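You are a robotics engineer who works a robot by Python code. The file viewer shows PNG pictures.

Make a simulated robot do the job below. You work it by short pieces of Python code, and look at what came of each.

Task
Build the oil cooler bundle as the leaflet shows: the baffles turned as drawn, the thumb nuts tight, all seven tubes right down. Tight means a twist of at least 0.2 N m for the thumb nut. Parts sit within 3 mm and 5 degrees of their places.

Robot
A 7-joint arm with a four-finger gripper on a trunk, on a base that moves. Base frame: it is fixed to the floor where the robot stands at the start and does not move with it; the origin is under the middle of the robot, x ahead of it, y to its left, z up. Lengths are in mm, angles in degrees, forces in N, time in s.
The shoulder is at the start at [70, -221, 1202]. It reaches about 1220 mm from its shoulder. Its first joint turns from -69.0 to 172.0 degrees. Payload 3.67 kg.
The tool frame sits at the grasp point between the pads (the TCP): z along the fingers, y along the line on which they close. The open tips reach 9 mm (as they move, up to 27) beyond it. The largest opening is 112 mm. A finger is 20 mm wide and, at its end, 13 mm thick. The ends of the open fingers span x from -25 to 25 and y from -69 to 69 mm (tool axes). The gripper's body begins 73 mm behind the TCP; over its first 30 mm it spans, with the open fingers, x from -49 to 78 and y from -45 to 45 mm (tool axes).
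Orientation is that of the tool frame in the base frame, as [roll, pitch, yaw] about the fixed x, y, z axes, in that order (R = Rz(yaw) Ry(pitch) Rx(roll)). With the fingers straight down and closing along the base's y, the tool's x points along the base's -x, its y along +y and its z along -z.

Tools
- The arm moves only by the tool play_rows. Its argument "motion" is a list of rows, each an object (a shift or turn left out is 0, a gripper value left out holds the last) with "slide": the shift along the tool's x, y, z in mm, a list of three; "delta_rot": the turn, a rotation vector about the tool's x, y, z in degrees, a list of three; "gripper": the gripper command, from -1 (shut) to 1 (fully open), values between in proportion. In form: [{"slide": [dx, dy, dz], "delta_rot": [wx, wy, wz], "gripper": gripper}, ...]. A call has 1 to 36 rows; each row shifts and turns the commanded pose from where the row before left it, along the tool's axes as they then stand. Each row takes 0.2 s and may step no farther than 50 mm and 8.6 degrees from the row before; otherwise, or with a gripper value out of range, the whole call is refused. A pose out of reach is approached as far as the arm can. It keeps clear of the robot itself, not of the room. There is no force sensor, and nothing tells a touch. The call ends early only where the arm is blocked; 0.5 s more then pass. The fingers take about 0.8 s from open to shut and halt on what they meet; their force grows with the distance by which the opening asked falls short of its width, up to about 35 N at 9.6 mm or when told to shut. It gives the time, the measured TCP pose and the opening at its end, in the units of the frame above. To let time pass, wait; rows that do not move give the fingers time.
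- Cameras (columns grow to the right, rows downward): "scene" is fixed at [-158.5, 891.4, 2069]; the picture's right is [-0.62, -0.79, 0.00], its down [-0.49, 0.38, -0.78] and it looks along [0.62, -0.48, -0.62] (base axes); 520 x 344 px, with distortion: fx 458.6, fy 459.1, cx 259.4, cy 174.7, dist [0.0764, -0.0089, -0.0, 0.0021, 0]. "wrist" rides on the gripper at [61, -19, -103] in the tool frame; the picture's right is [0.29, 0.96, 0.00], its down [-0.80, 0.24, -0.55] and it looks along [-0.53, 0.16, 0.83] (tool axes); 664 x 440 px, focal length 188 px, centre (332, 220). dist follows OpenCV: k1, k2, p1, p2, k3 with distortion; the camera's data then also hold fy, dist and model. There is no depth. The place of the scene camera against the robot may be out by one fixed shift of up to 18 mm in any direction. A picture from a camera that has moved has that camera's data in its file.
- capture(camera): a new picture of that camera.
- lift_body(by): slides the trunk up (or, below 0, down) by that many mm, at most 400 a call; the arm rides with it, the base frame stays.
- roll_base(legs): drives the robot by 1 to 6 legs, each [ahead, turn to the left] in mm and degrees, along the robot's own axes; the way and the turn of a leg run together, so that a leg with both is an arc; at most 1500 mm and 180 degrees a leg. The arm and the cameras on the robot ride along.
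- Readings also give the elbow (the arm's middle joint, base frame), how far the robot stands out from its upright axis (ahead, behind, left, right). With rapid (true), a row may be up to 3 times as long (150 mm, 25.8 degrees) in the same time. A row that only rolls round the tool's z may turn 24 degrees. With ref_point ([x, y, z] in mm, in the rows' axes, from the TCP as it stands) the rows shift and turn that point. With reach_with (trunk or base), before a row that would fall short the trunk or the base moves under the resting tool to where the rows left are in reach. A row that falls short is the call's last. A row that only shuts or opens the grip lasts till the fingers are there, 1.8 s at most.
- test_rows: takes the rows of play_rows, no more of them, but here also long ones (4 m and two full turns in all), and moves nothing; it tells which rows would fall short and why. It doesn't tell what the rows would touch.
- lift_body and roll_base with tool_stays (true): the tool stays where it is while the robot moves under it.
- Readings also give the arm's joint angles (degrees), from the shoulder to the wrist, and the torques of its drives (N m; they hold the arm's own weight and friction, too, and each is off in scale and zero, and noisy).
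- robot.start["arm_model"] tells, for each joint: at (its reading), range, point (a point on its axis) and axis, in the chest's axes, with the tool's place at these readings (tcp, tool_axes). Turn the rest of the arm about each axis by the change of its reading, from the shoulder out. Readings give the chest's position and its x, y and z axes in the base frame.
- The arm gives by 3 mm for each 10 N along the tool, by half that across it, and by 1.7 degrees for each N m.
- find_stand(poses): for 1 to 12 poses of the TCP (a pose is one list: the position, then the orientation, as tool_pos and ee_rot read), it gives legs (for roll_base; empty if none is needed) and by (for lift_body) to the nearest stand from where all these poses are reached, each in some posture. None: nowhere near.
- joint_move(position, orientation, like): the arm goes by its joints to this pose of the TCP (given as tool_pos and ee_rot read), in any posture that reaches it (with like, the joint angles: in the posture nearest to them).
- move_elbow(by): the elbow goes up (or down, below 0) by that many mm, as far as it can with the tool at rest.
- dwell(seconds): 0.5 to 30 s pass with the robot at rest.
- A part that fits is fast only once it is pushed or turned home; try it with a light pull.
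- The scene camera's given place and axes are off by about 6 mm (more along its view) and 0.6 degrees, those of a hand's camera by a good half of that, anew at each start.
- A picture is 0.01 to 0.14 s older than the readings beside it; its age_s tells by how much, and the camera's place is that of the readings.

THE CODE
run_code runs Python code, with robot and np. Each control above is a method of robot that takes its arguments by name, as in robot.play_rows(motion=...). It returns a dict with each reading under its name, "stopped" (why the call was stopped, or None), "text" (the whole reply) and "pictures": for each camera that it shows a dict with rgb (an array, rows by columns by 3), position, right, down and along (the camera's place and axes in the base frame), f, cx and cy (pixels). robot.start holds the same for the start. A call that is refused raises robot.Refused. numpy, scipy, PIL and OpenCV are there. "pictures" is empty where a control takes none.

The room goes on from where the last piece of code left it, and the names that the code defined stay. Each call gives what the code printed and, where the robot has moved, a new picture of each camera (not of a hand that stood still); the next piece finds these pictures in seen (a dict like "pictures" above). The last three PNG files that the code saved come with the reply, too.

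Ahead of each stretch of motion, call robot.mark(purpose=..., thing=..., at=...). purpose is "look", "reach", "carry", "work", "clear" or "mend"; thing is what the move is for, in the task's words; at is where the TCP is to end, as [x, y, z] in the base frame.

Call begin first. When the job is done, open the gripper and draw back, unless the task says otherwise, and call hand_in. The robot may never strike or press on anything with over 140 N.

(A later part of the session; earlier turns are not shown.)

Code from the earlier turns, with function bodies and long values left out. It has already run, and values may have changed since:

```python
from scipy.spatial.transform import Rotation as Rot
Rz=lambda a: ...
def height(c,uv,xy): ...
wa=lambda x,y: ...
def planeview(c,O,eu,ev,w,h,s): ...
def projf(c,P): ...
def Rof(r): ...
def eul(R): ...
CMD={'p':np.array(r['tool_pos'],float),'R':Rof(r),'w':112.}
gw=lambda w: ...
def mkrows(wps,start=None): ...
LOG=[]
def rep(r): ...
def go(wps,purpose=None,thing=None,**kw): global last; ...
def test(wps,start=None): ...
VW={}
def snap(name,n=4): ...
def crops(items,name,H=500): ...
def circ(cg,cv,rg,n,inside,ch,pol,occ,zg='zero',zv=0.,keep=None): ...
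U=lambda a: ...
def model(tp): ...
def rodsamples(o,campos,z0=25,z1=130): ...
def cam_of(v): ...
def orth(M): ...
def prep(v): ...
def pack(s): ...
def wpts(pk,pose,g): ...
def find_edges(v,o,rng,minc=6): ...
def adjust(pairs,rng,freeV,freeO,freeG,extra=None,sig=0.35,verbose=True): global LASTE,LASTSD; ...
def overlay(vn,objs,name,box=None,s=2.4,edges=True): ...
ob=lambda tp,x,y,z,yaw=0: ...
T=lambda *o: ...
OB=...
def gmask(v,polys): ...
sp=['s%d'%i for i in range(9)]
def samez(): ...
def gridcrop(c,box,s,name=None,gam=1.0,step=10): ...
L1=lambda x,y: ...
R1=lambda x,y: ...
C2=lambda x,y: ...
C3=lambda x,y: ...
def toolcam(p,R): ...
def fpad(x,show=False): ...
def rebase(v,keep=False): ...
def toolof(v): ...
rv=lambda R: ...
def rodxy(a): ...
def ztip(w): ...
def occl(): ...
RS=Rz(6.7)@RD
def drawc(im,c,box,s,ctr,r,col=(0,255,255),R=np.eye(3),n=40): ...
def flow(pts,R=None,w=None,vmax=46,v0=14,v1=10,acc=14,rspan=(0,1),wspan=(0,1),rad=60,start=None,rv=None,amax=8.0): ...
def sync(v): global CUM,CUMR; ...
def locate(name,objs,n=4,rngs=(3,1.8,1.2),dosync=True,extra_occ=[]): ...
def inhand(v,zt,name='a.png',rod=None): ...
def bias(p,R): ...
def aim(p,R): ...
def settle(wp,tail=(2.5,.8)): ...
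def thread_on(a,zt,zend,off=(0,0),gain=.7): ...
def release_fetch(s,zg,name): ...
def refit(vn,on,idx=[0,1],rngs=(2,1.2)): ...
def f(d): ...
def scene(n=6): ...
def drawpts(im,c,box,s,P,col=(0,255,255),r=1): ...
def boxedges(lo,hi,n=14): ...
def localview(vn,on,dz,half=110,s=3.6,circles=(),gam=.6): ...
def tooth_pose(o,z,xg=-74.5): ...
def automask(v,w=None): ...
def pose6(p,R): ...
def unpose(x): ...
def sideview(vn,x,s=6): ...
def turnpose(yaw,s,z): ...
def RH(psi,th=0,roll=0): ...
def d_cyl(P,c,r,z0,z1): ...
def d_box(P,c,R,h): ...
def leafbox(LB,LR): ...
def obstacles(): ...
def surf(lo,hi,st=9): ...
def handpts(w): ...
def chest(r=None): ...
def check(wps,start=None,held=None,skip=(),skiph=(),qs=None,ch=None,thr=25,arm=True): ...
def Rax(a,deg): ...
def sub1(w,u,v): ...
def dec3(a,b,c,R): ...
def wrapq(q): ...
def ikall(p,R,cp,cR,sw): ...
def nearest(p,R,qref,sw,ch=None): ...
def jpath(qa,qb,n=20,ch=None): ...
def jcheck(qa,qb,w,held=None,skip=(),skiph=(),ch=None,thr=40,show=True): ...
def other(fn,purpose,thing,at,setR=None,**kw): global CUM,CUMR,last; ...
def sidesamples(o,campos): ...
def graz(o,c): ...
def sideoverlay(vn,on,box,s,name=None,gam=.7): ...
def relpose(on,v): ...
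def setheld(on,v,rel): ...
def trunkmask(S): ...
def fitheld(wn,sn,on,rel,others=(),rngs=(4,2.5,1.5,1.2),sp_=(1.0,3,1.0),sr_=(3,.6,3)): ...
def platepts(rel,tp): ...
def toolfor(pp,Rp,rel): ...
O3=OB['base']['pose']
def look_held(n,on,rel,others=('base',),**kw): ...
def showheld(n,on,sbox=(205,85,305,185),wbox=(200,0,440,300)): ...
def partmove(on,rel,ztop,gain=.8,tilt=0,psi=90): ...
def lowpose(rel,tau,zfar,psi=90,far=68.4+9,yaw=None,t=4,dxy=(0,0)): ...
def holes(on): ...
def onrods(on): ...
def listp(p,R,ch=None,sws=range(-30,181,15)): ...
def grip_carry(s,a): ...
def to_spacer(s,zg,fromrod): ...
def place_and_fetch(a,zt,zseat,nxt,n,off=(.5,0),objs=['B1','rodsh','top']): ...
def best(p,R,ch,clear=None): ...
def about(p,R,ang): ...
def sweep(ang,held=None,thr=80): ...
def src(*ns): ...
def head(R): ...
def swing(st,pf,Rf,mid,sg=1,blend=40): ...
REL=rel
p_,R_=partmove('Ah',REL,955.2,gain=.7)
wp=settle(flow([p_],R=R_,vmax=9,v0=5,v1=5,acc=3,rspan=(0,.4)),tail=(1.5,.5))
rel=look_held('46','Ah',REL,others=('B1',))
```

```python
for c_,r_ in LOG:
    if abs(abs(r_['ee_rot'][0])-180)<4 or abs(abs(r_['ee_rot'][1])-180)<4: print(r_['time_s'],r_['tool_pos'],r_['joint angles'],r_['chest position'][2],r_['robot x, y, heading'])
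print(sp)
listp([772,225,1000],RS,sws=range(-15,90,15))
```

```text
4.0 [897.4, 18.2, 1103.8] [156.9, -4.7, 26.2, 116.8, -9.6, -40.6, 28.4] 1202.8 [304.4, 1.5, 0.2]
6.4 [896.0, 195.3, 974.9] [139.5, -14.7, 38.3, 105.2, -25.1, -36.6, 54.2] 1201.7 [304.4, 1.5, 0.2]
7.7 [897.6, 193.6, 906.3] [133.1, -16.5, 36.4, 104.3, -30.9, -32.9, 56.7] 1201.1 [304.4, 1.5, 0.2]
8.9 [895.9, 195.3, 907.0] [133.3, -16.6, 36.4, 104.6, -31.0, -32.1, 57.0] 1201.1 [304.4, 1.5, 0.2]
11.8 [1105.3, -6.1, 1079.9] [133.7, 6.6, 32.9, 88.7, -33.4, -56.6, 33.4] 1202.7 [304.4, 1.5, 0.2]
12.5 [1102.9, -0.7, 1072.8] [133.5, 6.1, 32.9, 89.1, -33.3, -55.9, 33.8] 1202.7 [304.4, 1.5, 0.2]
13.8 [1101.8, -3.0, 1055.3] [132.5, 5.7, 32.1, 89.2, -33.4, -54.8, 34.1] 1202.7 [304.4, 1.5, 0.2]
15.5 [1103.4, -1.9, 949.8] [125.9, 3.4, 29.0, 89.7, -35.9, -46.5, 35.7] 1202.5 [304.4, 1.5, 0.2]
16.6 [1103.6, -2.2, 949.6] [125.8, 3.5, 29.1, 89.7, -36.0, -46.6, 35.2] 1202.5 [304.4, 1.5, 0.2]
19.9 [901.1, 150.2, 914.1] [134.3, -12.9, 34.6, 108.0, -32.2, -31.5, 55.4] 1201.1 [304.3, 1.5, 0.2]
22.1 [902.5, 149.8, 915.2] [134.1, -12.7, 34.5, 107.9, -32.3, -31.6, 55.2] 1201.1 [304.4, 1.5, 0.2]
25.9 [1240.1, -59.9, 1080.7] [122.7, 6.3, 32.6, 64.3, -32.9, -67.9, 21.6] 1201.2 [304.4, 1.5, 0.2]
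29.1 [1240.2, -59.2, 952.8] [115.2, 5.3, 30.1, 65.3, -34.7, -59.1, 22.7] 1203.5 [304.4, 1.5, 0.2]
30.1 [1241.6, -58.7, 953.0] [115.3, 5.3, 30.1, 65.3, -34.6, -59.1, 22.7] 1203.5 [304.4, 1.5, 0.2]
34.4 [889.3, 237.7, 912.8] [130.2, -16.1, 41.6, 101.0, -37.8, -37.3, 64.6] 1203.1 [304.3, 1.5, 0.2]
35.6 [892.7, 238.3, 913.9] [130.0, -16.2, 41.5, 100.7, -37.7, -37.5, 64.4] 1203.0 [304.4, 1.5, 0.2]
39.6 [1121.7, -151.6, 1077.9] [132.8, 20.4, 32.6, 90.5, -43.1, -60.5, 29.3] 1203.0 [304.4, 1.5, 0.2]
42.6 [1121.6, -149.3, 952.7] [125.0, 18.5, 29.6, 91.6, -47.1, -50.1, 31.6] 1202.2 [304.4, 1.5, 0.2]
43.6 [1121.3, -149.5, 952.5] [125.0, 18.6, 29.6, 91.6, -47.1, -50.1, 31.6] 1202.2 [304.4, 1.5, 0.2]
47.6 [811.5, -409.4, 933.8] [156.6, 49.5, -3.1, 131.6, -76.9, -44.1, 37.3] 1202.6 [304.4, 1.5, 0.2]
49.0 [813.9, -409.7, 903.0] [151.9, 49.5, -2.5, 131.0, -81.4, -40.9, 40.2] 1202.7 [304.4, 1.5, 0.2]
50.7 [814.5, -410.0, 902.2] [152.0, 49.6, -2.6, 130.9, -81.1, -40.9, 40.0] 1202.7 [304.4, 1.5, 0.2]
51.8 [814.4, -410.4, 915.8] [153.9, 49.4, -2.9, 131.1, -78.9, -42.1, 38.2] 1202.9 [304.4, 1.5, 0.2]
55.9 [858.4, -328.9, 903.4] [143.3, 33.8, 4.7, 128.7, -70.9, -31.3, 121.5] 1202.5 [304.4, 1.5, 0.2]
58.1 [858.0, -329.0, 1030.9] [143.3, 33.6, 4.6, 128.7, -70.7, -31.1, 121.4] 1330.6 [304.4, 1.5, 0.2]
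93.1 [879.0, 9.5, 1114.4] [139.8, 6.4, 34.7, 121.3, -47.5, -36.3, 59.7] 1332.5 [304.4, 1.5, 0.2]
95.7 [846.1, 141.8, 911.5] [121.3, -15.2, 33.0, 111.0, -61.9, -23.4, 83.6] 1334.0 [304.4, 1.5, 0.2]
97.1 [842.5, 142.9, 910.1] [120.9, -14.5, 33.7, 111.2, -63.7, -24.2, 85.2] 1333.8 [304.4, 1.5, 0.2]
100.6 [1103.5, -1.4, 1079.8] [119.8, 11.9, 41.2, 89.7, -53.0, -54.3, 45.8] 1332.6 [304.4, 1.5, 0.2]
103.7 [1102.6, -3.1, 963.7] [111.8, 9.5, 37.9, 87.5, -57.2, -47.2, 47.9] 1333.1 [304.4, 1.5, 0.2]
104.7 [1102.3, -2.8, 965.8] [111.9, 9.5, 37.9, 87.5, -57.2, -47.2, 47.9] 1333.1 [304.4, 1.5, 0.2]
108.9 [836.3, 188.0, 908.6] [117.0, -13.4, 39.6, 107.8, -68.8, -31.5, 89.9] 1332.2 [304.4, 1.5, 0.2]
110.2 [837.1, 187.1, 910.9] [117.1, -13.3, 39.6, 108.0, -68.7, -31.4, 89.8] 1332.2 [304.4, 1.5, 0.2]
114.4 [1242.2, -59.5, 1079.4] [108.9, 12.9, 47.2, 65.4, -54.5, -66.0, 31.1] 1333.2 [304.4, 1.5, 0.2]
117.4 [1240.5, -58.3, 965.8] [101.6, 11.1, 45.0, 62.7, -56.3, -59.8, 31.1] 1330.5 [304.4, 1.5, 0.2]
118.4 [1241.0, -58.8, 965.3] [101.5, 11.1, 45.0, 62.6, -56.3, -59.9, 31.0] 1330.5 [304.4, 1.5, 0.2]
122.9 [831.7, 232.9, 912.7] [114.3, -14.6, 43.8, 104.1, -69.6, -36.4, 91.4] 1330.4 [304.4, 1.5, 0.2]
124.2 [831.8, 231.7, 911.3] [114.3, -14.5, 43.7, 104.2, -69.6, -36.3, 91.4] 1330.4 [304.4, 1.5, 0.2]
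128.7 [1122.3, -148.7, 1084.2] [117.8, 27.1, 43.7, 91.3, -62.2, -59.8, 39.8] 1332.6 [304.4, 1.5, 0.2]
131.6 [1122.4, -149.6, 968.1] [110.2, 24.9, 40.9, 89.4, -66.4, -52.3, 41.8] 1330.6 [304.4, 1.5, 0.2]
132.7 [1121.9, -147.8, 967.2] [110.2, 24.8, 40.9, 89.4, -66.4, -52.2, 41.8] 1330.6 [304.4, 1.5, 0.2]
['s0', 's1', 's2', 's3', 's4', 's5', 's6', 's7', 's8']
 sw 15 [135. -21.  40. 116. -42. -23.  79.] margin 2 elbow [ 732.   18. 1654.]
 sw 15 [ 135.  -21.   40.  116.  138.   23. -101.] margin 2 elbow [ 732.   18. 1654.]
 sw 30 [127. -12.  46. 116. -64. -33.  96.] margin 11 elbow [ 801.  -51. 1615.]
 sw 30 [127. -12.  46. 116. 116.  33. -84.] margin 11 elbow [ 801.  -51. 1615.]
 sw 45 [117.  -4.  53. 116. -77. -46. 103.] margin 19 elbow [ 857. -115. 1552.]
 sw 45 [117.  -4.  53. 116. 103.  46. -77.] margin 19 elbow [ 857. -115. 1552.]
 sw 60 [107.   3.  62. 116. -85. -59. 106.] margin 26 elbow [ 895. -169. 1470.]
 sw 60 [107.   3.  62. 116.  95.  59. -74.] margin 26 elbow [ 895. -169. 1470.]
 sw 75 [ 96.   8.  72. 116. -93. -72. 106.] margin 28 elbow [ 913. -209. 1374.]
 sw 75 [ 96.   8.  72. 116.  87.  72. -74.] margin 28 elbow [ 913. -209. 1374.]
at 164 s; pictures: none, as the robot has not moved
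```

```python
OB['B2']=dict(type='baffle',pose=np.array([O3[0],O3[1],956.6,0,0,127.6])); OB['Ah']['gone']=True
c0=CMD['p'].copy(); z_=CMD['R'][:,2].copy(); z_[2]=0
wp1=[dict(w=12),dict(w=20),dict(n=1)]+flow([c0-z_*62],v0=8,v1=20,vmax=26,start=dict(CMD,w=20))
check(wp1,thr=20)
_,st1=mkrows(wp1)
o_=OB['s0']['pose']; p_,R_=aim([o_[0],o_[1],909],RS); print(p_, rv(R_@st1['R'].T), np.linalg.norm(rv(R_@st1['R'].T)))
c1=st1['p']
pts=[c1-z_*12+[0,0,130],[980,-60,1120],[p_[0]+15,p_[1]-15,1090],[p_[0],p_[1],990],p_]
wp2=settle(flow(pts,R=R_,w=34,v0=18,v1=10,rad=40,rspan=(.1,.78),start=st1))
q=check(wp2,start=st1,thr=40); test(wp1+wp2)
```

```text
7 rows; near: {('hand', 'rod240'): (3.0, 3), ('hand', 'B1'): (11.8, 2), ('hand', 'B2'): (2.7, 0), ('hand', 'top'): (19.3, 6)}
  q min [102.87  27.82   5.64  94.51  86.33 -79.1   96.16   0.  ] max [104.18  31.55   9.43  95.85  90.19 -76.29  96.36   0.  ] end [104.18  31.55   5.64  95.85  86.33 -79.1   96.36   0.  ] elbow [ 853.72 -449.06 1408.18]
[781.54 133.36 906.76] [  17.24  115.08 -110.18] 160.24712864907775
31 rows; near: {('hand', 'rod240'): (22.5, 0), ('hand', 'top'): (28.1, 0), ('hand', 'B1'): (31.4, 0), ('hand', 'B2'): (12.4, 0), ('ball', 'blkB'): (39.7, 0), ('hand', 'tE'): (32.3, 5), ('hand', 'tA'): (35.7, 23), ('hand', 's0'): (6.4, 27), ('hand', 's1'): (8.9, 30), ('hand', 'bench'): (28.6, 30)}
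  q min [106.39 -23.    -0.07  97.4   85.88 -78.73  96.74   0.  ] max [151.6   33.73  23.76 139.13 164.     3.75 172.   226.61] end [113.13   8.44  23.38 125.53 164.   -10.54 172.   209.44] elbow [ 885.06 -238.87 1506.48]
Traceback (most recent call last):
  File "code91", line 10, in <module>
    q=check(wp2,start=st1,thr=40); test(wp1+wp2)
                                   ~~~~^^^^^^^^^
  File "code8", line 41, in test
    rows,end=mkrows(wps,start); t=robot.test_rows(motion=rows); print(len(rows),t['text']); return t
                                  ~~~~~~~~~~~~~~~^^^^^^^^^^^^^
Refused: the rows must be a list of 1 to 36 entries
at 164 s; pictures: none, as the robot has not moved
```

```python
def curve(P,rad):
    D=[P[0]]; rads=rad if np.ndim(rad) else [rad]*len(P)
    for i in range(1,len(P)-1):
        a,b,c=P[i-1],P[i],P[i+1]; la,lc=np.linalg.norm(b-a),np.linalg.norm(c-b); ra=min(rads[i-1],la*.5); rc=min(rads[i-1],lc*.5)
        p0=b+(a-b)*ra/la; p2=b+(c-b)*rc/lc
        D+=[(1-t)**2*p0+2*t*(1-t)*b+t*t*p2 for t in np.linspace(0,1,12)]
    D.append(P[-1]); D=np.array(D); return D,np.r_[0,np.cumsum(np.linalg.norm(np.diff(D,axis=0),axis=1))]
def path(pts,Rf=None,rspan=(0,1),w=None,wspan=(0,1),rad=40,vmax=46,amax=8.2,ramp=(.35,.7),tail=(.75,.5,.25,.08,.02),start=None):
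    st=start or CMD; D,S=curve([st['p'].copy()]+[np.array(p,float) for p in pts],rad); L=S[-1]
    if Rf is None: Rf=st['R']
    if not callable(Rf):
        r_=Rot.from_matrix(st['R'].T@Rf).as_rotvec(); Rf=lambda f:st['R']@Rot.from_rotvec(r_*f).as_matrix()
    fr=lambda s,sp:float(np.clip((s/L-sp[0])/(sp[1]-sp[0]),0,1))
    ss=np.linspace(0,L,500); RR=[Rf(fr(s,rspan)) for s in ss]; da=np.array([np.linalg.norm(rv(b@a.T)) for a,b in zip(RR,RR[1:])])
    cost=np.r_[0,np.cumsum(np.maximum(np.diff(ss)/vmax,da/amax))]
    m=max(0,int(np.ceil(cost[-1]-sum(ramp)-sum(tail)))); v=np.r_[ramp,np.ones(m),tail]; s2=np.interp(np.cumsum(v)*cost[-1]/v.sum(),cost,ss)
    return [dict(p=[np.interp(s,S,D[:,k]) for k in range(3)],R=Rf(fr(s,rspan)),w=st['w'] if w is None else st['w']+(w-st['w'])*fr(s,wspan),v=49.8,a=8.58) for s in s2]
def yawturn(R0,R1,yaw,pspan=(0,1)):
    """turn by yaw about the vertical; the rest by the shortest way in the tool's axes"""
    r_=Rot.from_matrix((Rz(yaw)@R0).T@R1).as_rotvec()
    return lambda f:Rz(yaw*f)@R0@Rot.from_rotvec(r_*np.clip((f-pspan[0])/(pspan[1]-pspan[0]),0,1)).as_matrix()
def test(wps,start=None):
    rows,end=mkrows(wps,start)
    if len(rows)>36:
        k=int(np.ceil(len(rows)/36)); 
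        rows,end=mkrows([dict(w_,v=1e4,a=360) for w_ in wps[k-1::k]+[wps[-1]]][-36:] if all('p' in w_ and 'R' in w_ for w_ in wps) else wps[:36],start)
    t=robot.test_rows(motion=rows[:36]); print(len(rows),t['text']); return t
pts=[c1-z_*12+[0,0,140],[990,-70,1125],[p_[0]+15,p_[1]-15,1095],[p_[0],p_[1],990],p_]
wp2=path(pts,yawturn(st1['R'],R_,209),rspan=(.09,.8),w=34,start=st1,ramp=(.5,.8))
q=check(wp2,start=st1,thr=40); test([dict(p=st1['p'],R=st1['R'])]+wp2)
```

```text
37 rows; near: {('hand', 'rod240'): (22.7, 0), ('hand', 'top'): (30.6, 0), ('hand', 'B1'): (33.6, 0), ('hand', 'B2'): (12.6, 0), ('hand', 'tA'): (37.7, 29), ('hand', 's0'): (6.3, 33), ('hand', 's1'): (8.9, 36), ('hand', 'bench'): (28.6, 36)}
  q min [106.99 -23.    -6.91  88.86 -62.88 -90.38  49.34   0.  ] max [150.92  32.43  31.63 124.83  86.15  -9.78 115.05   0.03] end [127.87 -23.    27.24 120.39 -62.88  -9.91  94.76   0.  ] elbow [ 767.75   33.23 1598.68]
20 every row is in reach
at 164 s; pictures: scene, wrist
```

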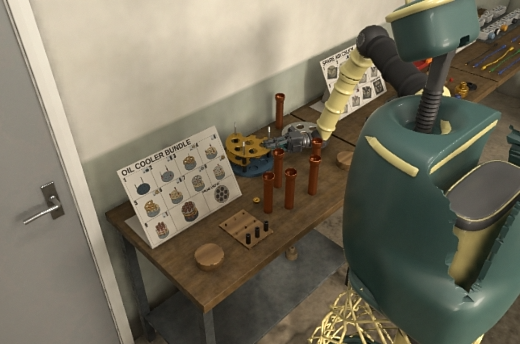

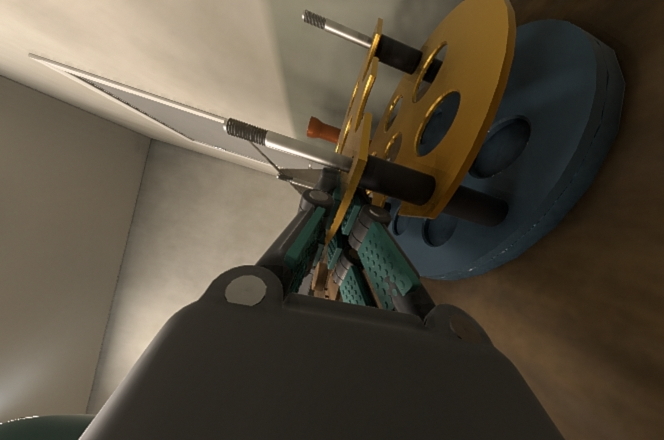

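```python
go(wp1,'clear','baffle')
v=locate('W47',['B1','rodsh'],n=6)
refit('W47','B2',idx=[0,1,2,3,4,5],rngs=(3,2,1.2))
S=scene(8); VW['S47']=S; S['occl']=[]; trunkmask(S); refit('S47','B2',idx=[2],rngs=(2,1.2))
showheld('47','B2',wbox=(240,0,520,300))
```

```text
t 167.3 pos [1067.7, -187.6, 953.2] rot [-88.2, -0.6, -22.7] w 20.0 | err [ 2.01 -0.14 -0.44] [ 0.23  0.11 -0.01] | stopped None
   q [103.9, 31.8, 6.1, 95.5, 86.0, -78.9, 96.6] tq [41.88, -3.26, 8.51, -4.5, 0.15, -1.74, -0.07] elbow [854.5, -447.5, 1405.6] chest [305.2, -1.9, 1335.4]
W47 B1:84,0.14 rodsh:26,0.15
  tool [1066.57 -187.74  951.9 ] [-88.36  -0.74 -22.51] d [-0.63 -0.12 -0.95 -0.16  0.01  0.16] -cmd [ 0.88 -0.28 -1.74] [0.02 0.04 0.18] cum [ 0.28 -0.57 -3.11] [-0.21  0.04 -0.05]
refit B2 [1153.55  -33.81  953.92    0.25   -0.83   93.21] [ -2.04  37.04  -2.68   0.25  -0.83 -34.39] {('W47', 'B2'): (64, 0.18)}
refit B2 [1153.55  -33.81  952.28    0.25   -0.83   93.21] [ 0.    0.   -1.64  0.    0.    0.  ] {('S47', 'B2'): (30, 0.33)}
at 167 s; pictures: scene, wrist, b.png, a.png
```

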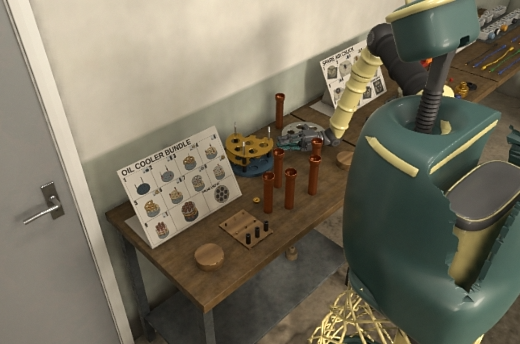

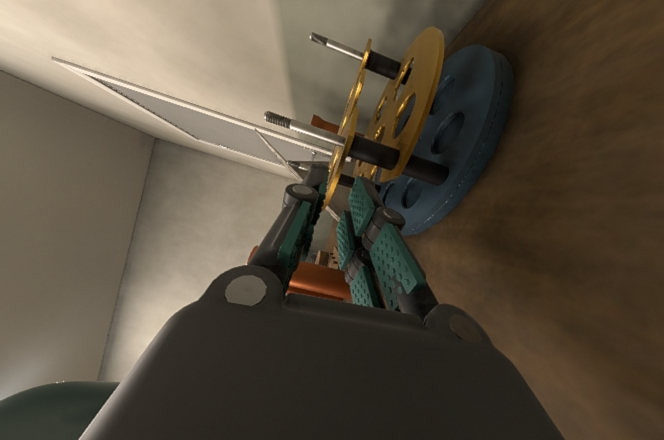

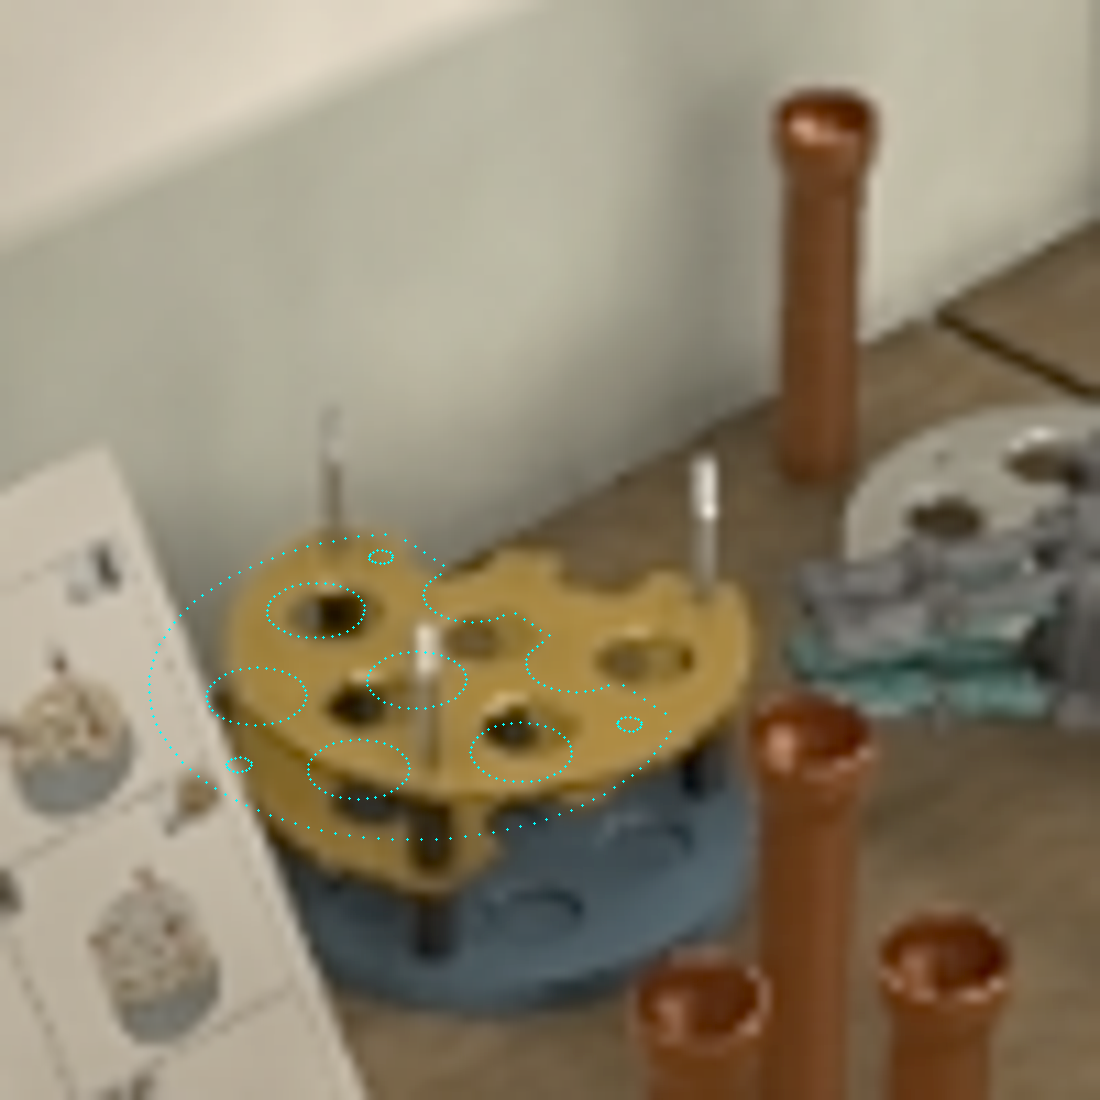

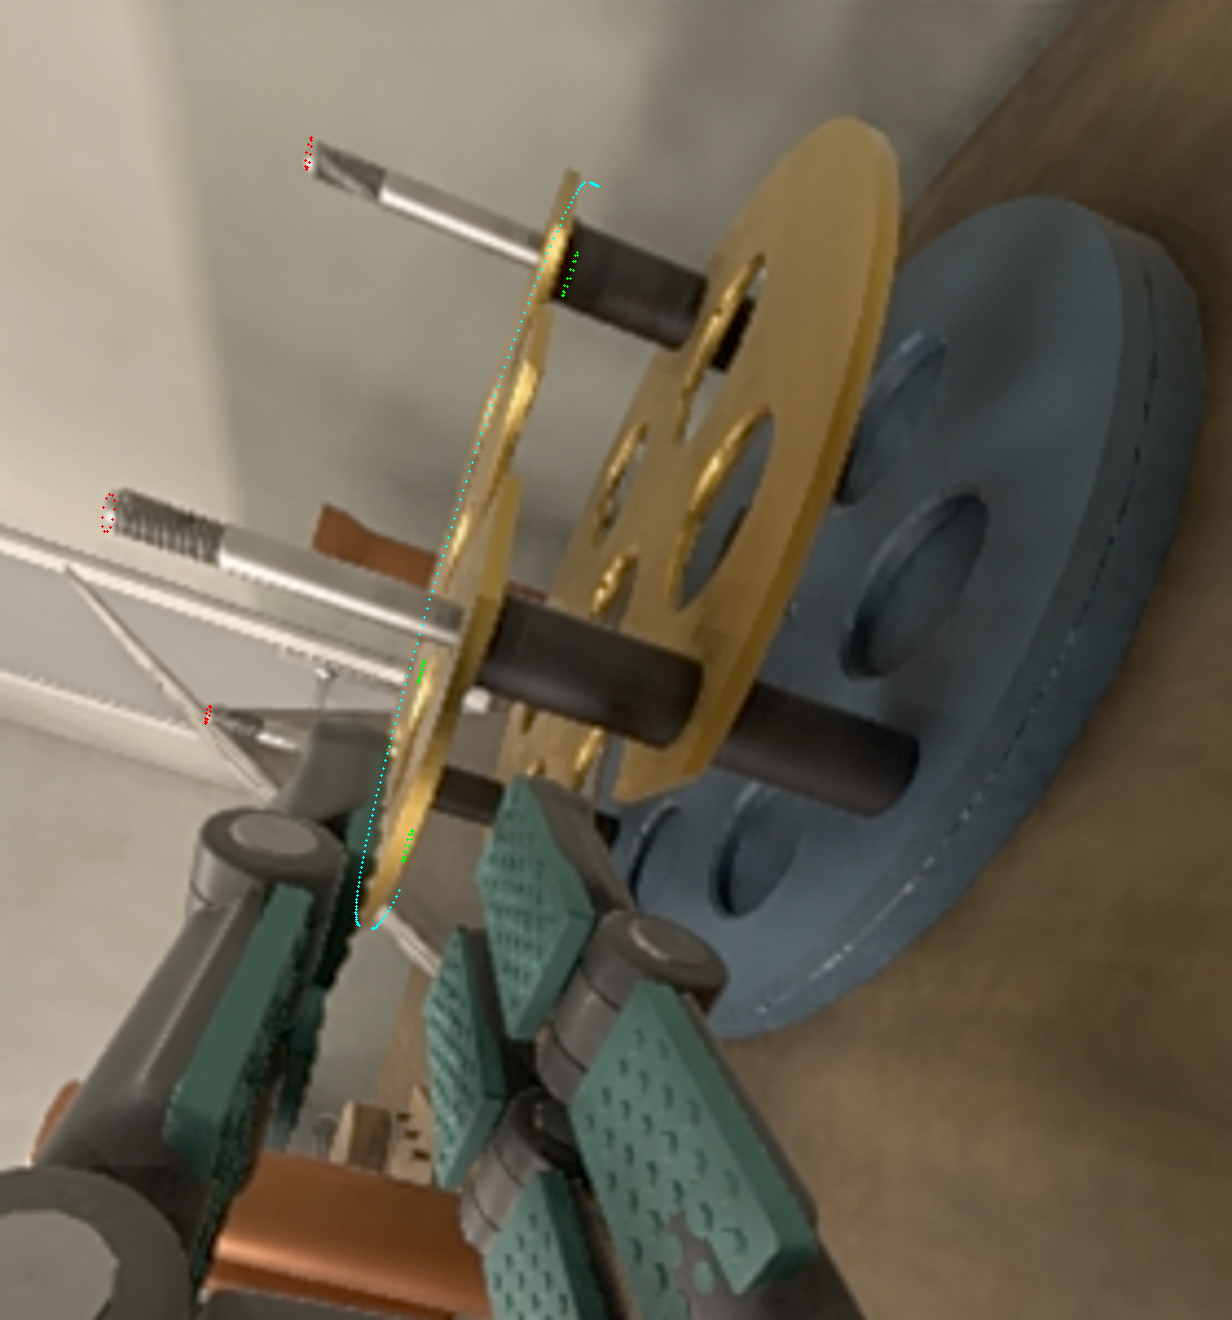

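```python
OB['B2']['pose']=np.array([O3[0],O3[1],956.6,0,0,127.6])
for rg in(2,1.2): out=adjust([('W47','B2'),('S47','B2')],rg,{},{'B2':[0,1,2,5]},[],verbose=False)
print(OB['B2']['pose'],out)
STACK=952.5; OB['rodsh']['rodz']=(97,130)
p_,R_=aim([o_[0],o_[1],909],RS); c1=CMD['p'].copy()
pts=[c1-z_*12+[0,0,140],[990,-70,1125],[p_[0]+15,p_[1]-15,1095],[p_[0],p_[1],990],p_]
wp2=path(pts,yawturn(CMD['R'],R_,209),rspan=(.08,.83),w=34,ramp=(.5,.9),tail=(.75,.45,.2,.06,.02),amax=8.4,vmax=48)
q=check(wp2,thr=30)
assert len(mkrows(wp2)[0])<=36
go(wp2,'reach','spacer')
v=locate('W48',['B2','nut1','s0','s1','s2']); refit('W48','s0'); print(OB['s0']['pose'][:2]-CMD['p'][:2])
```

```text
[1155.44  -70.69  956.71    0.      0.    128.06] {('W47', 'B2'): (74, 0.22), ('S47', 'B2'): (168, 0.16)}
36 rows; near: {('hand', 'rod240'): (22.2, 0), ('hand', 'top'): (29.1, 0), ('hand', 'B2'): (12.4, 0), ('hand', 's0'): (6.2, 32), ('hand', 's1'): (9.4, 33), ('hand', 'bench'): (26.9, 35)}
  q min [106.62 -23.    -6.54  88.74 -62.55 -90.21  51.12   0.  ] max [150.22  32.24  31.29 124.26  85.75  -9.88 115.42   0.03] end [127.45 -23.    27.06 119.98 -62.55  -9.99  94.08   0.  ] elbow [ 768.44   31.99 1596.74]
t 175.7 pos [783.0, 132.1, 909.4] rot [-179.8, -0.1, -173.5] w 34.3 | err [ 0.58 -0.99  4.38] [ 0.04  0.13 -0.15] | stopped None
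   q [121.1, -10.9, 34.1, 120.6, -83.1, -23.8, 108.1] tq [36.2, 6.34, 9.78, -4.06, -0.01, 0.0, -0.08] elbow [829.8, -60.0, 1567.1] chest [305.7, 0.4, 1331.5]
W48 B2:9,0.10 s0:19,0.39 s2:4,0.68
  tool [781.9  132.46 908.31] [-179.86   -0.15 -173.43] d [-0.56 -0.1  -0.47 -0.02  0.1   0.04] -cmd [-0.52 -0.63  3.29] [ 0.09  0.18 -0.08] cum [-0.24 -1.2   0.18] [-0.11  0.22 -0.13]
refit s0 [782.46 135.52 899.07   0.     0.     0.  ] [0.11 0.12 0.   0.   0.   0.  ] {('W48', 's0'): (19, 0.31)}
[0.56 3.06]
at 176 s; pictures: scene, wrist
```

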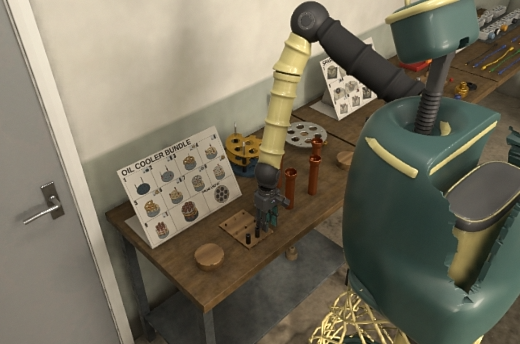

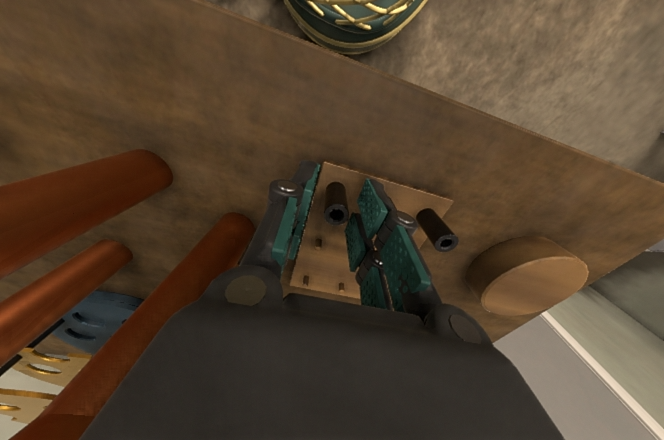

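```python
zt=grip_carry('s0',120)
OBJ3=['B2','rodsh','top']
v=locate('W49',OBJ3); im=inhand(v,zt,'a.png',rodxy(120)); print(zt,rodxy(120)-CMD['p'][:2])
```

```text
t 177.6 pos [782.6, 136.3, 908.6] rot [-179.8, -0.2, -173.5] w 14.4 | err [0.28 1.55 0.29] [-0.06  0.05 -0.07] | stopped None
   q [120.9, -11.1, 34.4, 120.2, -82.4, -24.1, 107.6] tq [36.19, 5.13, 10.37, -3.04, 0.01, 0.01, -0.12] elbow [831.7, -59.6, 1569.5] chest [305.7, -0.1, 1331.5]
17 rows; near: {('held', 'bench'): (11.7, 0), ('held', 'rod120'): (7.6, 16)}
t 181.3 pos [1103.3, -3.4, 1075.7] rot [-179.8, -0.2, -173.5] w 14.4 | err [ 1.33  0.63 -0.02] [-0.1   0.06 -0.06] | stopped None
   q [119.0, 19.3, 42.6, 93.2, -59.0, -56.0, 50.4] tq [46.71, -0.97, 17.99, -11.3, -0.16, -0.01, -0.18] elbow [856.1, -325.9, 1552.2] chest [305.6, -0.1, 1332.8]
W49 B2:150,0.25 rodsh:23,0.68 top:119,0.12
  tool [1101.68   -4.7  1075.64] [-179.99   -0.21 -173.38] d [-0.72 -1.53 -0.19  0.14  0.07  0.1 ] -cmd [-0.29 -0.67 -0.08] [0.09 0.1  0.06] cum [-0.53 -1.88  0.1 ] [-0.02  0.32 -0.07]
9.245251471160486 [1.34 2.28]
at 181 s; pictures: scene, wrist, a.png
```

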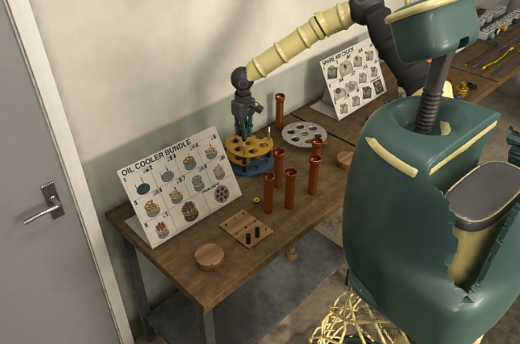

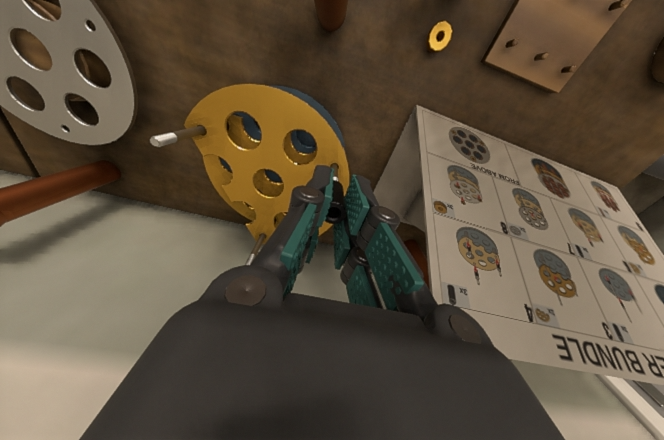

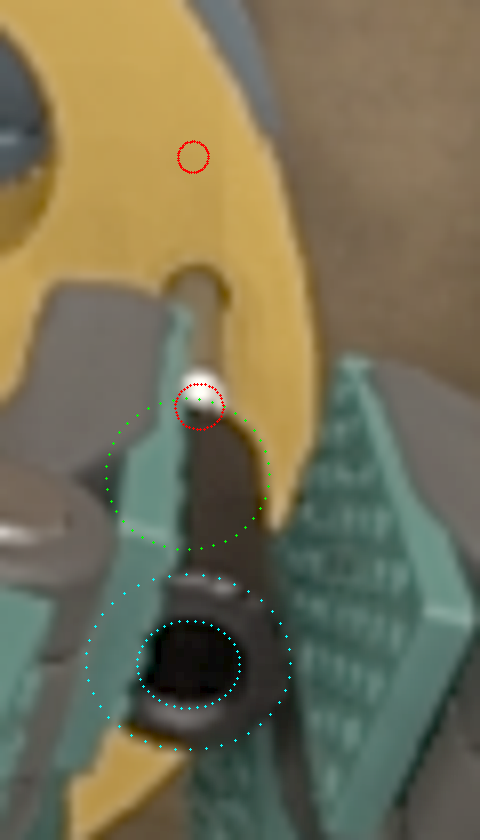

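```python
def release_fetch(s,zg,name):
    go([dict(w=20),dict(w=34)],'clear','spacer')
    go(to_spacer(s,zg,True),'reach','spacer')
    v=locate(name,['B2','nut1']+[k for k in sp if not OB[k].get('gone')])
    print('off',OB[s]['pose'][:2]-CMD['p'][:2]); return v
place_and_fetch(120,zt,956.6,'s1',50,objs=OBJ3)
```

```text
t 183.9 pos [1103.5, -1.7, 1009.8] rot [-179.8, -0.2, -173.5] w 14.4 | err [1.23 1.41 1.65] [-0.22  0.18 -0.2 ] | stopped None
   q [114.4, 17.7, 40.7, 91.9, -61.6, -51.7, 51.6] tq [47.58, -0.51, 17.18, -9.14, 0.01, -0.04, -0.27] elbow [870.1, -312.6, 1518.8] chest [305.7, -0.2, 1332.9]
W50a B2:119,0.38 top:40,0.17
  tool [1102.5    -3.06 1009.53] [ 179.95   -0.13 -173.36] d [-0.09 -1.74  0.14  0.21  0.01  0.14] -cmd [0.24 0.05 1.38] [ 0.04  0.14 -0.06] cum [-0.3  -1.83  1.49] [ 0.02  0.46 -0.13]
t 185.2 pos [1103.0, -1.8, 1009.5] rot [179.7, 0.3, -173.5] w 34.4 | err [ 0.5   1.26 -0.03] [ 0.29 -0.4  -0.14] | stopped None
   q [114.5, 17.9, 40.7, 92.1, -61.8, -51.1, 51.8] tq [46.87, -0.52, 17.56, -10.27, 0.09, -0.09, -0.3] elbow [871.0, -315.6, 1517.8] chest [305.5, -0.2, 1332.9]
18 rows; near: {('hand', 's1'): (6.0, 17), ('hand', 's2'): (8.9, 14)}
t 189.2 pos [776.5, 177.4, 907.2] rot [-180.0, 0.1, -173.5] w 34.4 | err [-0.25 -0.31 -2.53] [-0.01 -0.42 -0.11] | stopped None
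   q [118.5, -12.2, 38.2, 116.9, -81.1, -28.1, 107.8] tq [36.55, 5.49, 11.33, -4.22, 0.0, 0.07, -0.15] elbow [832.3, -47.9, 1547.6] chest [304.5, -0.1, 1333.7]
W50b B2:11,0.20 nut1:9,0.05 s1:17,0.24
  tool [776.17 177.96 906.11] [ 179.9     0.03 -173.43] d [ 0.3   0.45 -0.28  0.1   0.12  0.06] -cmd [-0.59  0.25 -3.62] [ 0.09 -0.33 -0.04] cum [-0.88 -1.58 -2.13] [ 0.1   0.12 -0.17]
off [0.95 2.47]
refit s1 [776.91 180.03 899.07   0.     0.     0.  ] [-0.2 -0.4  0.   0.   0.   0. ] {('W50b', 's1'): (19, 0.28)}
[0.74 2.07]
at 189 s; pictures: scene, wrist, b.png
```

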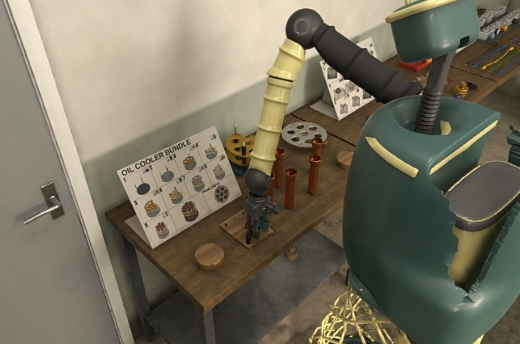

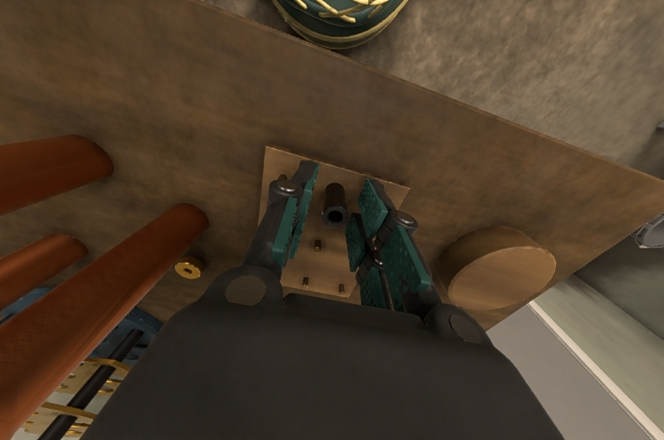

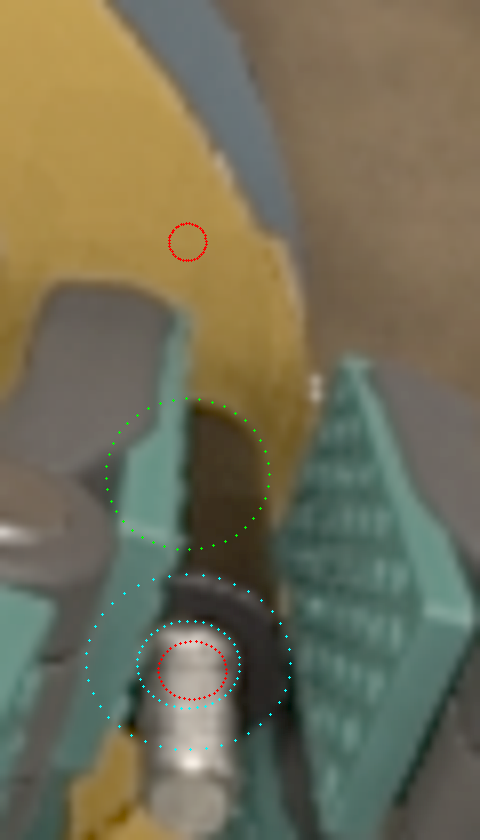

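```python
zt=grip_carry('s1',0)
v=locate('W51',OBJ3); im=inhand(v,zt,'a.png',rodxy(0)); print(zt,rodxy(0)-CMD['p'][:2])
```

```text
t 190.6 pos [777.2, 179.5, 905.7] rot [-180.0, 0.0, -173.5] w 14.7 | err [ 0.48 -0.02 -0.41] [-0.11  0.02 -0.07] | stopped None
   q [118.3, -12.2, 38.3, 116.6, -80.6, -28.3, 107.2] tq [36.86, 6.09, 11.19, -3.57, -0.12, 0.02, -0.02] elbow [837.4, -44.3, 1548.9] chest [304.5, 0.2, 1333.7]
21 rows; near: {('held', 'bench'): (11.8, 0), ('held', 'rod0'): (5.3, 20)}
t 195.3 pos [1241.9, -58.8, 1074.1] rot [-180.0, 0.0, -173.5] w 14.7 | err [2.44 2.64 3.04] [-0.11 -0.05 -0.01] | stopped None
   q [109.7, 19.0, 46.6, 69.4, -56.8, -65.2, 33.6] tq [51.71, -1.01, 17.3, -13.65, 0.24, -0.02, -0.18] elbow [880.6, -320.5, 1478.3] chest [304.7, 0.1, 1333.3]
W51 B2:131,0.16 rodsh:6,0.83 top:28,0.12
  tool [1241.71  -58.97 1072.45] [ 179.98   -0.05 -173.36] d [-0.15 -0.59 -0.77  0.01  0.03  0.1 ] -cmd [2.25 2.47 1.38] [-0.09 -0.01  0.13] cum [ 1.37  0.89 -0.75] [ 0.01  0.12 -0.04]
7.042218945365448 [-0.57 -0.56]
at 195 s; pictures: scene, wrist, a.png
```

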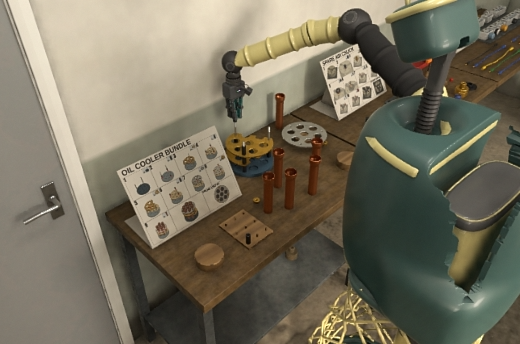

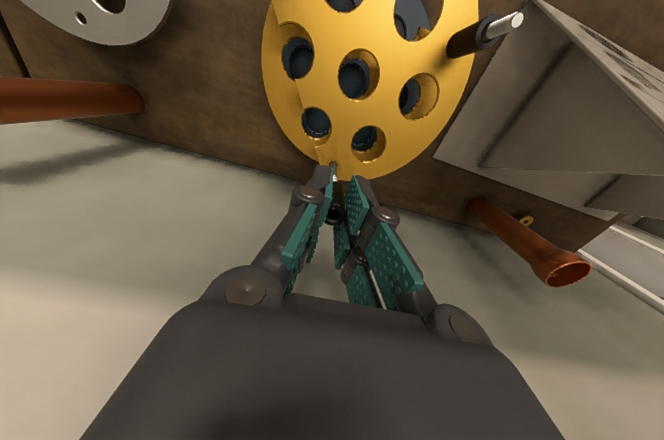

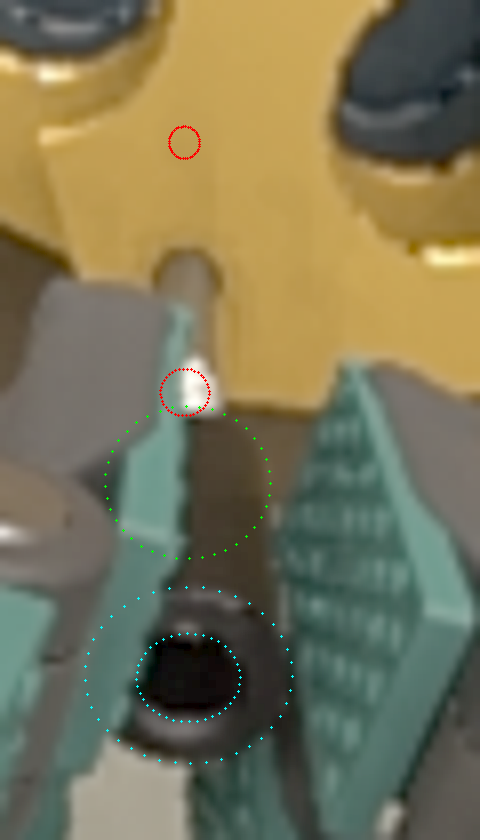

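```python
place_and_fetch(0,zt,956.6,'s2',52,off=(.3,-.7),objs=OBJ3)
```

```text
t 197.9 pos [1241.6, -60.1, 1007.5] rot [-180.0, 0.0, -173.5] w 14.7 | err [ 0.5  -1.22  1.56] [-0.  -0.  -0.2] | stopped None
   q [105.4, 18.3, 45.6, 68.4, -58.4, -61.3, 34.0] tq [51.76, -0.19, 15.82, -13.95, -0.37, -0.26, -0.25] elbow [893.0, -316.7, 1437.4] chest [304.8, 0.0, 1333.2]
W52a B2:89,0.19
  tool [1240.79  -59.62 1006.4 ] [-179.98   -0.07 -173.43] d [-0.37  0.18 -0.53 -0.03  0.03  0.09] -cmd [-0.31 -0.75  0.46] [-0.02  0.07 -0.13] cum [ 1.06  0.14 -0.29] [-0.02  0.19 -0.17]
t 199.3 pos [1241.3, -60.6, 1008.0] rot [179.9, 0.0, -173.1] w 34.5 | err [ 0.51 -0.98  1.6 ] [ 0.12 -0.06  0.33] | stopped None
   q [105.4, 18.4, 45.6, 68.4, -58.4, -61.4, 33.4] tq [50.86, -1.37, 17.15, -12.09, 0.01, 0.03, -0.21] elbow [893.0, -316.7, 1437.4] chest [304.5, -0.1, 1333.2]
22 rows; near: {('hand', 's2'): (8.0, 21)}
t 204.1 pos [773.0, 221.4, 907.0] rot [179.9, 0.0, -173.1] w 34.5 | err [-0.24 -3.26 -1.6 ] [ 0.15 -0.05  0.3 ] | stopped None
   q [115.8, -13.0, 42.5, 112.9, -78.7, -33.1, 105.8] tq [37.28, 5.4, 12.86, -4.3, -0.01, 0.1, -0.05] elbow [841.9, -37.9, 1528.2] chest [305.4, -0.2, 1332.6]
W52b B2:60,0.13 nut1:13,0.14 s2:17,0.32
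  tool [772.15 222.96 906.49] [-179.98   -0.14 -172.91] d [-0.3   0.15 -0.91 -0.01  0.12  0.16] -cmd [-1.09 -1.7  -2.11] [0.01 0.07 0.5 ] cum [-0.03 -1.56 -2.4 ] [-0.    0.26  0.33]
off [-0.13  2.02]
refit s2 [772.07 224.9  899.07   0.     0.     0.  ] [ 0.05 -0.07  0.    0.    0.    0.  ] {('W52b', 's2'): (19, 0.39)}
[-0.08  1.95]
at 204 s; pictures: scene, wrist, b.png
```

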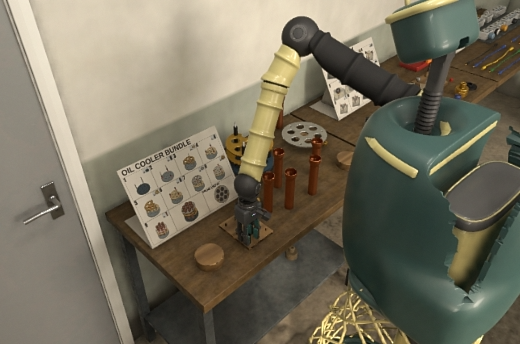

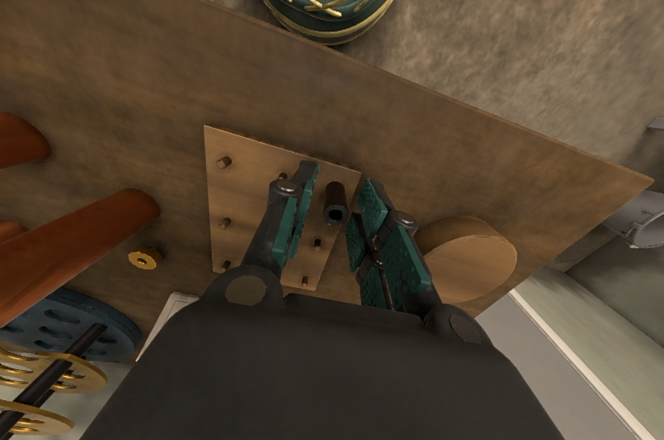

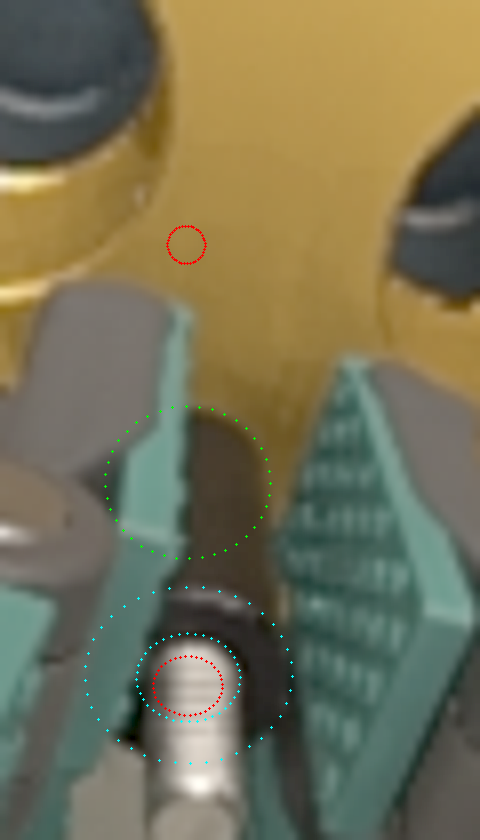

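```python
zt=grip_carry('s2',240)
v=locate('W53',OBJ3); im=inhand(v,zt,'a.png',rodxy(240)); print(zt,rodxy(240)-CMD['p'][:2])
```

```text
t 205.4 pos [772.8, 226.1, 906.9] rot [179.9, 0.0, -173.1] w 14.4 | err [0.71 1.68 0.41] [ 0.14 -0.12 -0.19] | stopped None
   q [115.7, -13.1, 42.7, 112.6, -78.4, -33.3, 105.5] tq [36.8, 4.78, 13.97, -3.49, 0.02, 0.25, -0.16] elbow [840.4, -35.5, 1524.8] chest [305.7, -0.3, 1332.6]
21 rows; near: {('held', 'bench'): (11.8, 0), ('held', 'rod240'): (5.1, 20)}
t 210.0 pos [1119.6, -152.7, 1071.6] rot [179.9, -0.1, -173.1] w 14.4 | err [-2.01 -0.06  0.64] [ 0.07 -0.03 -0.15] | stopped None
   q [118.6, 33.5, 42.1, 94.9, -65.5, -59.6, 42.0] tq [44.65, -5.7, 20.0, -9.76, -0.03, 0.07, -0.15] elbow [819.4, -447.1, 1526.1] chest [306.5, -1.4, 1333.9]
W53 B2:96,0.19 rodsh:7,0.60 top:202,0.16
  tool [1119.36 -154.09 1071.75] [ 179.93   -0.13 -172.92] d [ 0.3  -1.07 -0.31 -0.04  0.05  0.13] -cmd [-2.25 -1.45  0.79] [ 0.04 -0.    0.03] cum [-2.29 -3.01 -1.61] [0.03 0.26 0.36]
7.424548878105725 [3.26 3.49]
at 210 s; pictures: scene, wrist, a.png
```

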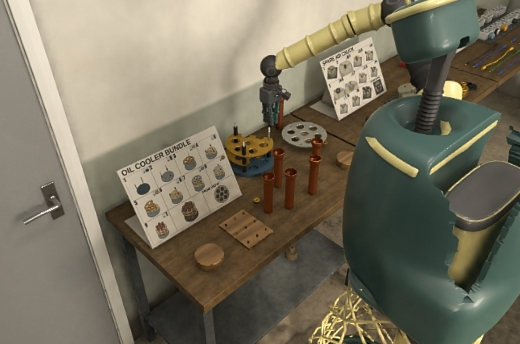

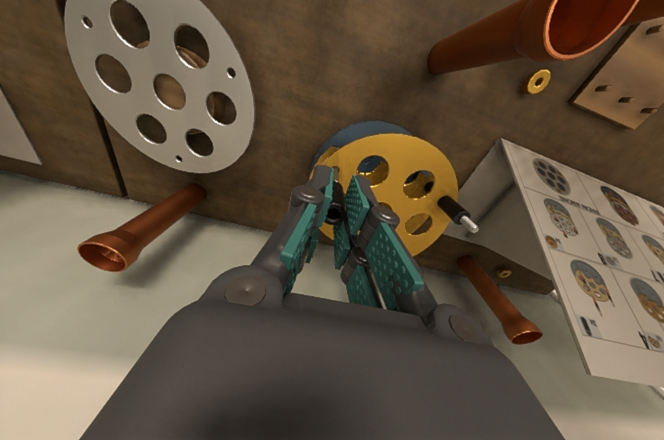

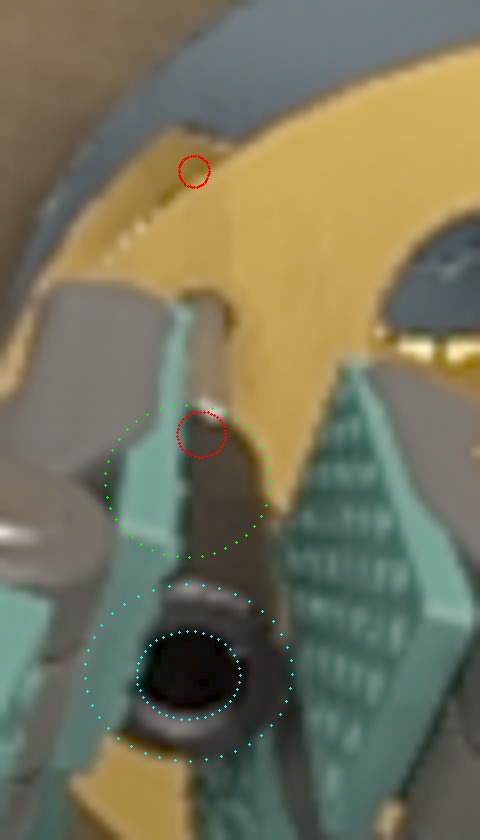

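```python
e=np.r_[(rodxy(240)-[.4,0]-CMD['p'][:2])*.8,0]
go([dict(p=CMD['p']+e,R=RS,n=2)],'carry','spacer')
v=locate('W54',OBJ3); im=inhand(v,zt,'a.png',rodxy(240)); print(zt,rodxy(240)-CMD['p'][:2])
d_=rodxy(240)-CMD['p'][:2]
if np.linalg.norm(d_)<2.2: place_and_fetch(240,zt,956.6,None,55,objs=OBJ3)
```

```text
t 210.6 pos [1121.8, -151.0, 1071.8] rot [-179.7, 0.3, -173.5] w 14.4 | err [0.15 0.29 0.05] [-0.26 -0.33 -0.2 ] | stopped None
   q [118.7, 33.1, 41.9, 94.8, -65.7, -59.4, 42.7] tq [44.88, -5.96, 19.48, -9.75, 0.01, 0.1, -0.15] elbow [818.3, -446.1, 1524.6] chest [306.4, -1.2, 1333.9]
W54 B2:103,0.22 rodsh:7,0.61 top:198,0.16
  tool [1121.63 -151.99 1071.52] [-179.67    0.22 -173.39] d [ 0.11 -1.16  0.14 -0.    0.06  0.08] -cmd [-0.01 -0.69 -0.23] [-0.31 -0.25 -0.09] cum [-2.3  -3.7  -1.84] [-0.27  0.    0.27]
7.424548878105725 [0.99 1.39]
t 213.4 pos [1121.7, -149.0, 1007.5] rot [179.9, -0.1, -173.5] w 14.4 | err [-0.27  2.01  1.18] [ 0.09  0.11 -0.2 ] | stopped None
   q [114.0, 31.7, 40.5, 93.3, -67.4, -55.0, 43.4] tq [45.36, -5.38, 21.37, -8.45, 0.35, 0.25, -0.26] elbow [840.3, -434.7, 1492.5] chest [306.7, -1.7, 1334.1]
W55a B2:86,0.21 top:167,0.16
  tool [1122.35 -149.78 1006.64] [ 179.93   -0.18 -173.39] d [ 0.32 -1.05 -0.7  -0.04  0.12  0.07] -cmd [0.37 1.23 0.31] [ 0.05  0.19 -0.09] cum [-1.93 -2.47 -1.53] [-0.22  0.19  0.18]
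at 213 s; pictures: scene, wrist, a.png, b.png
```

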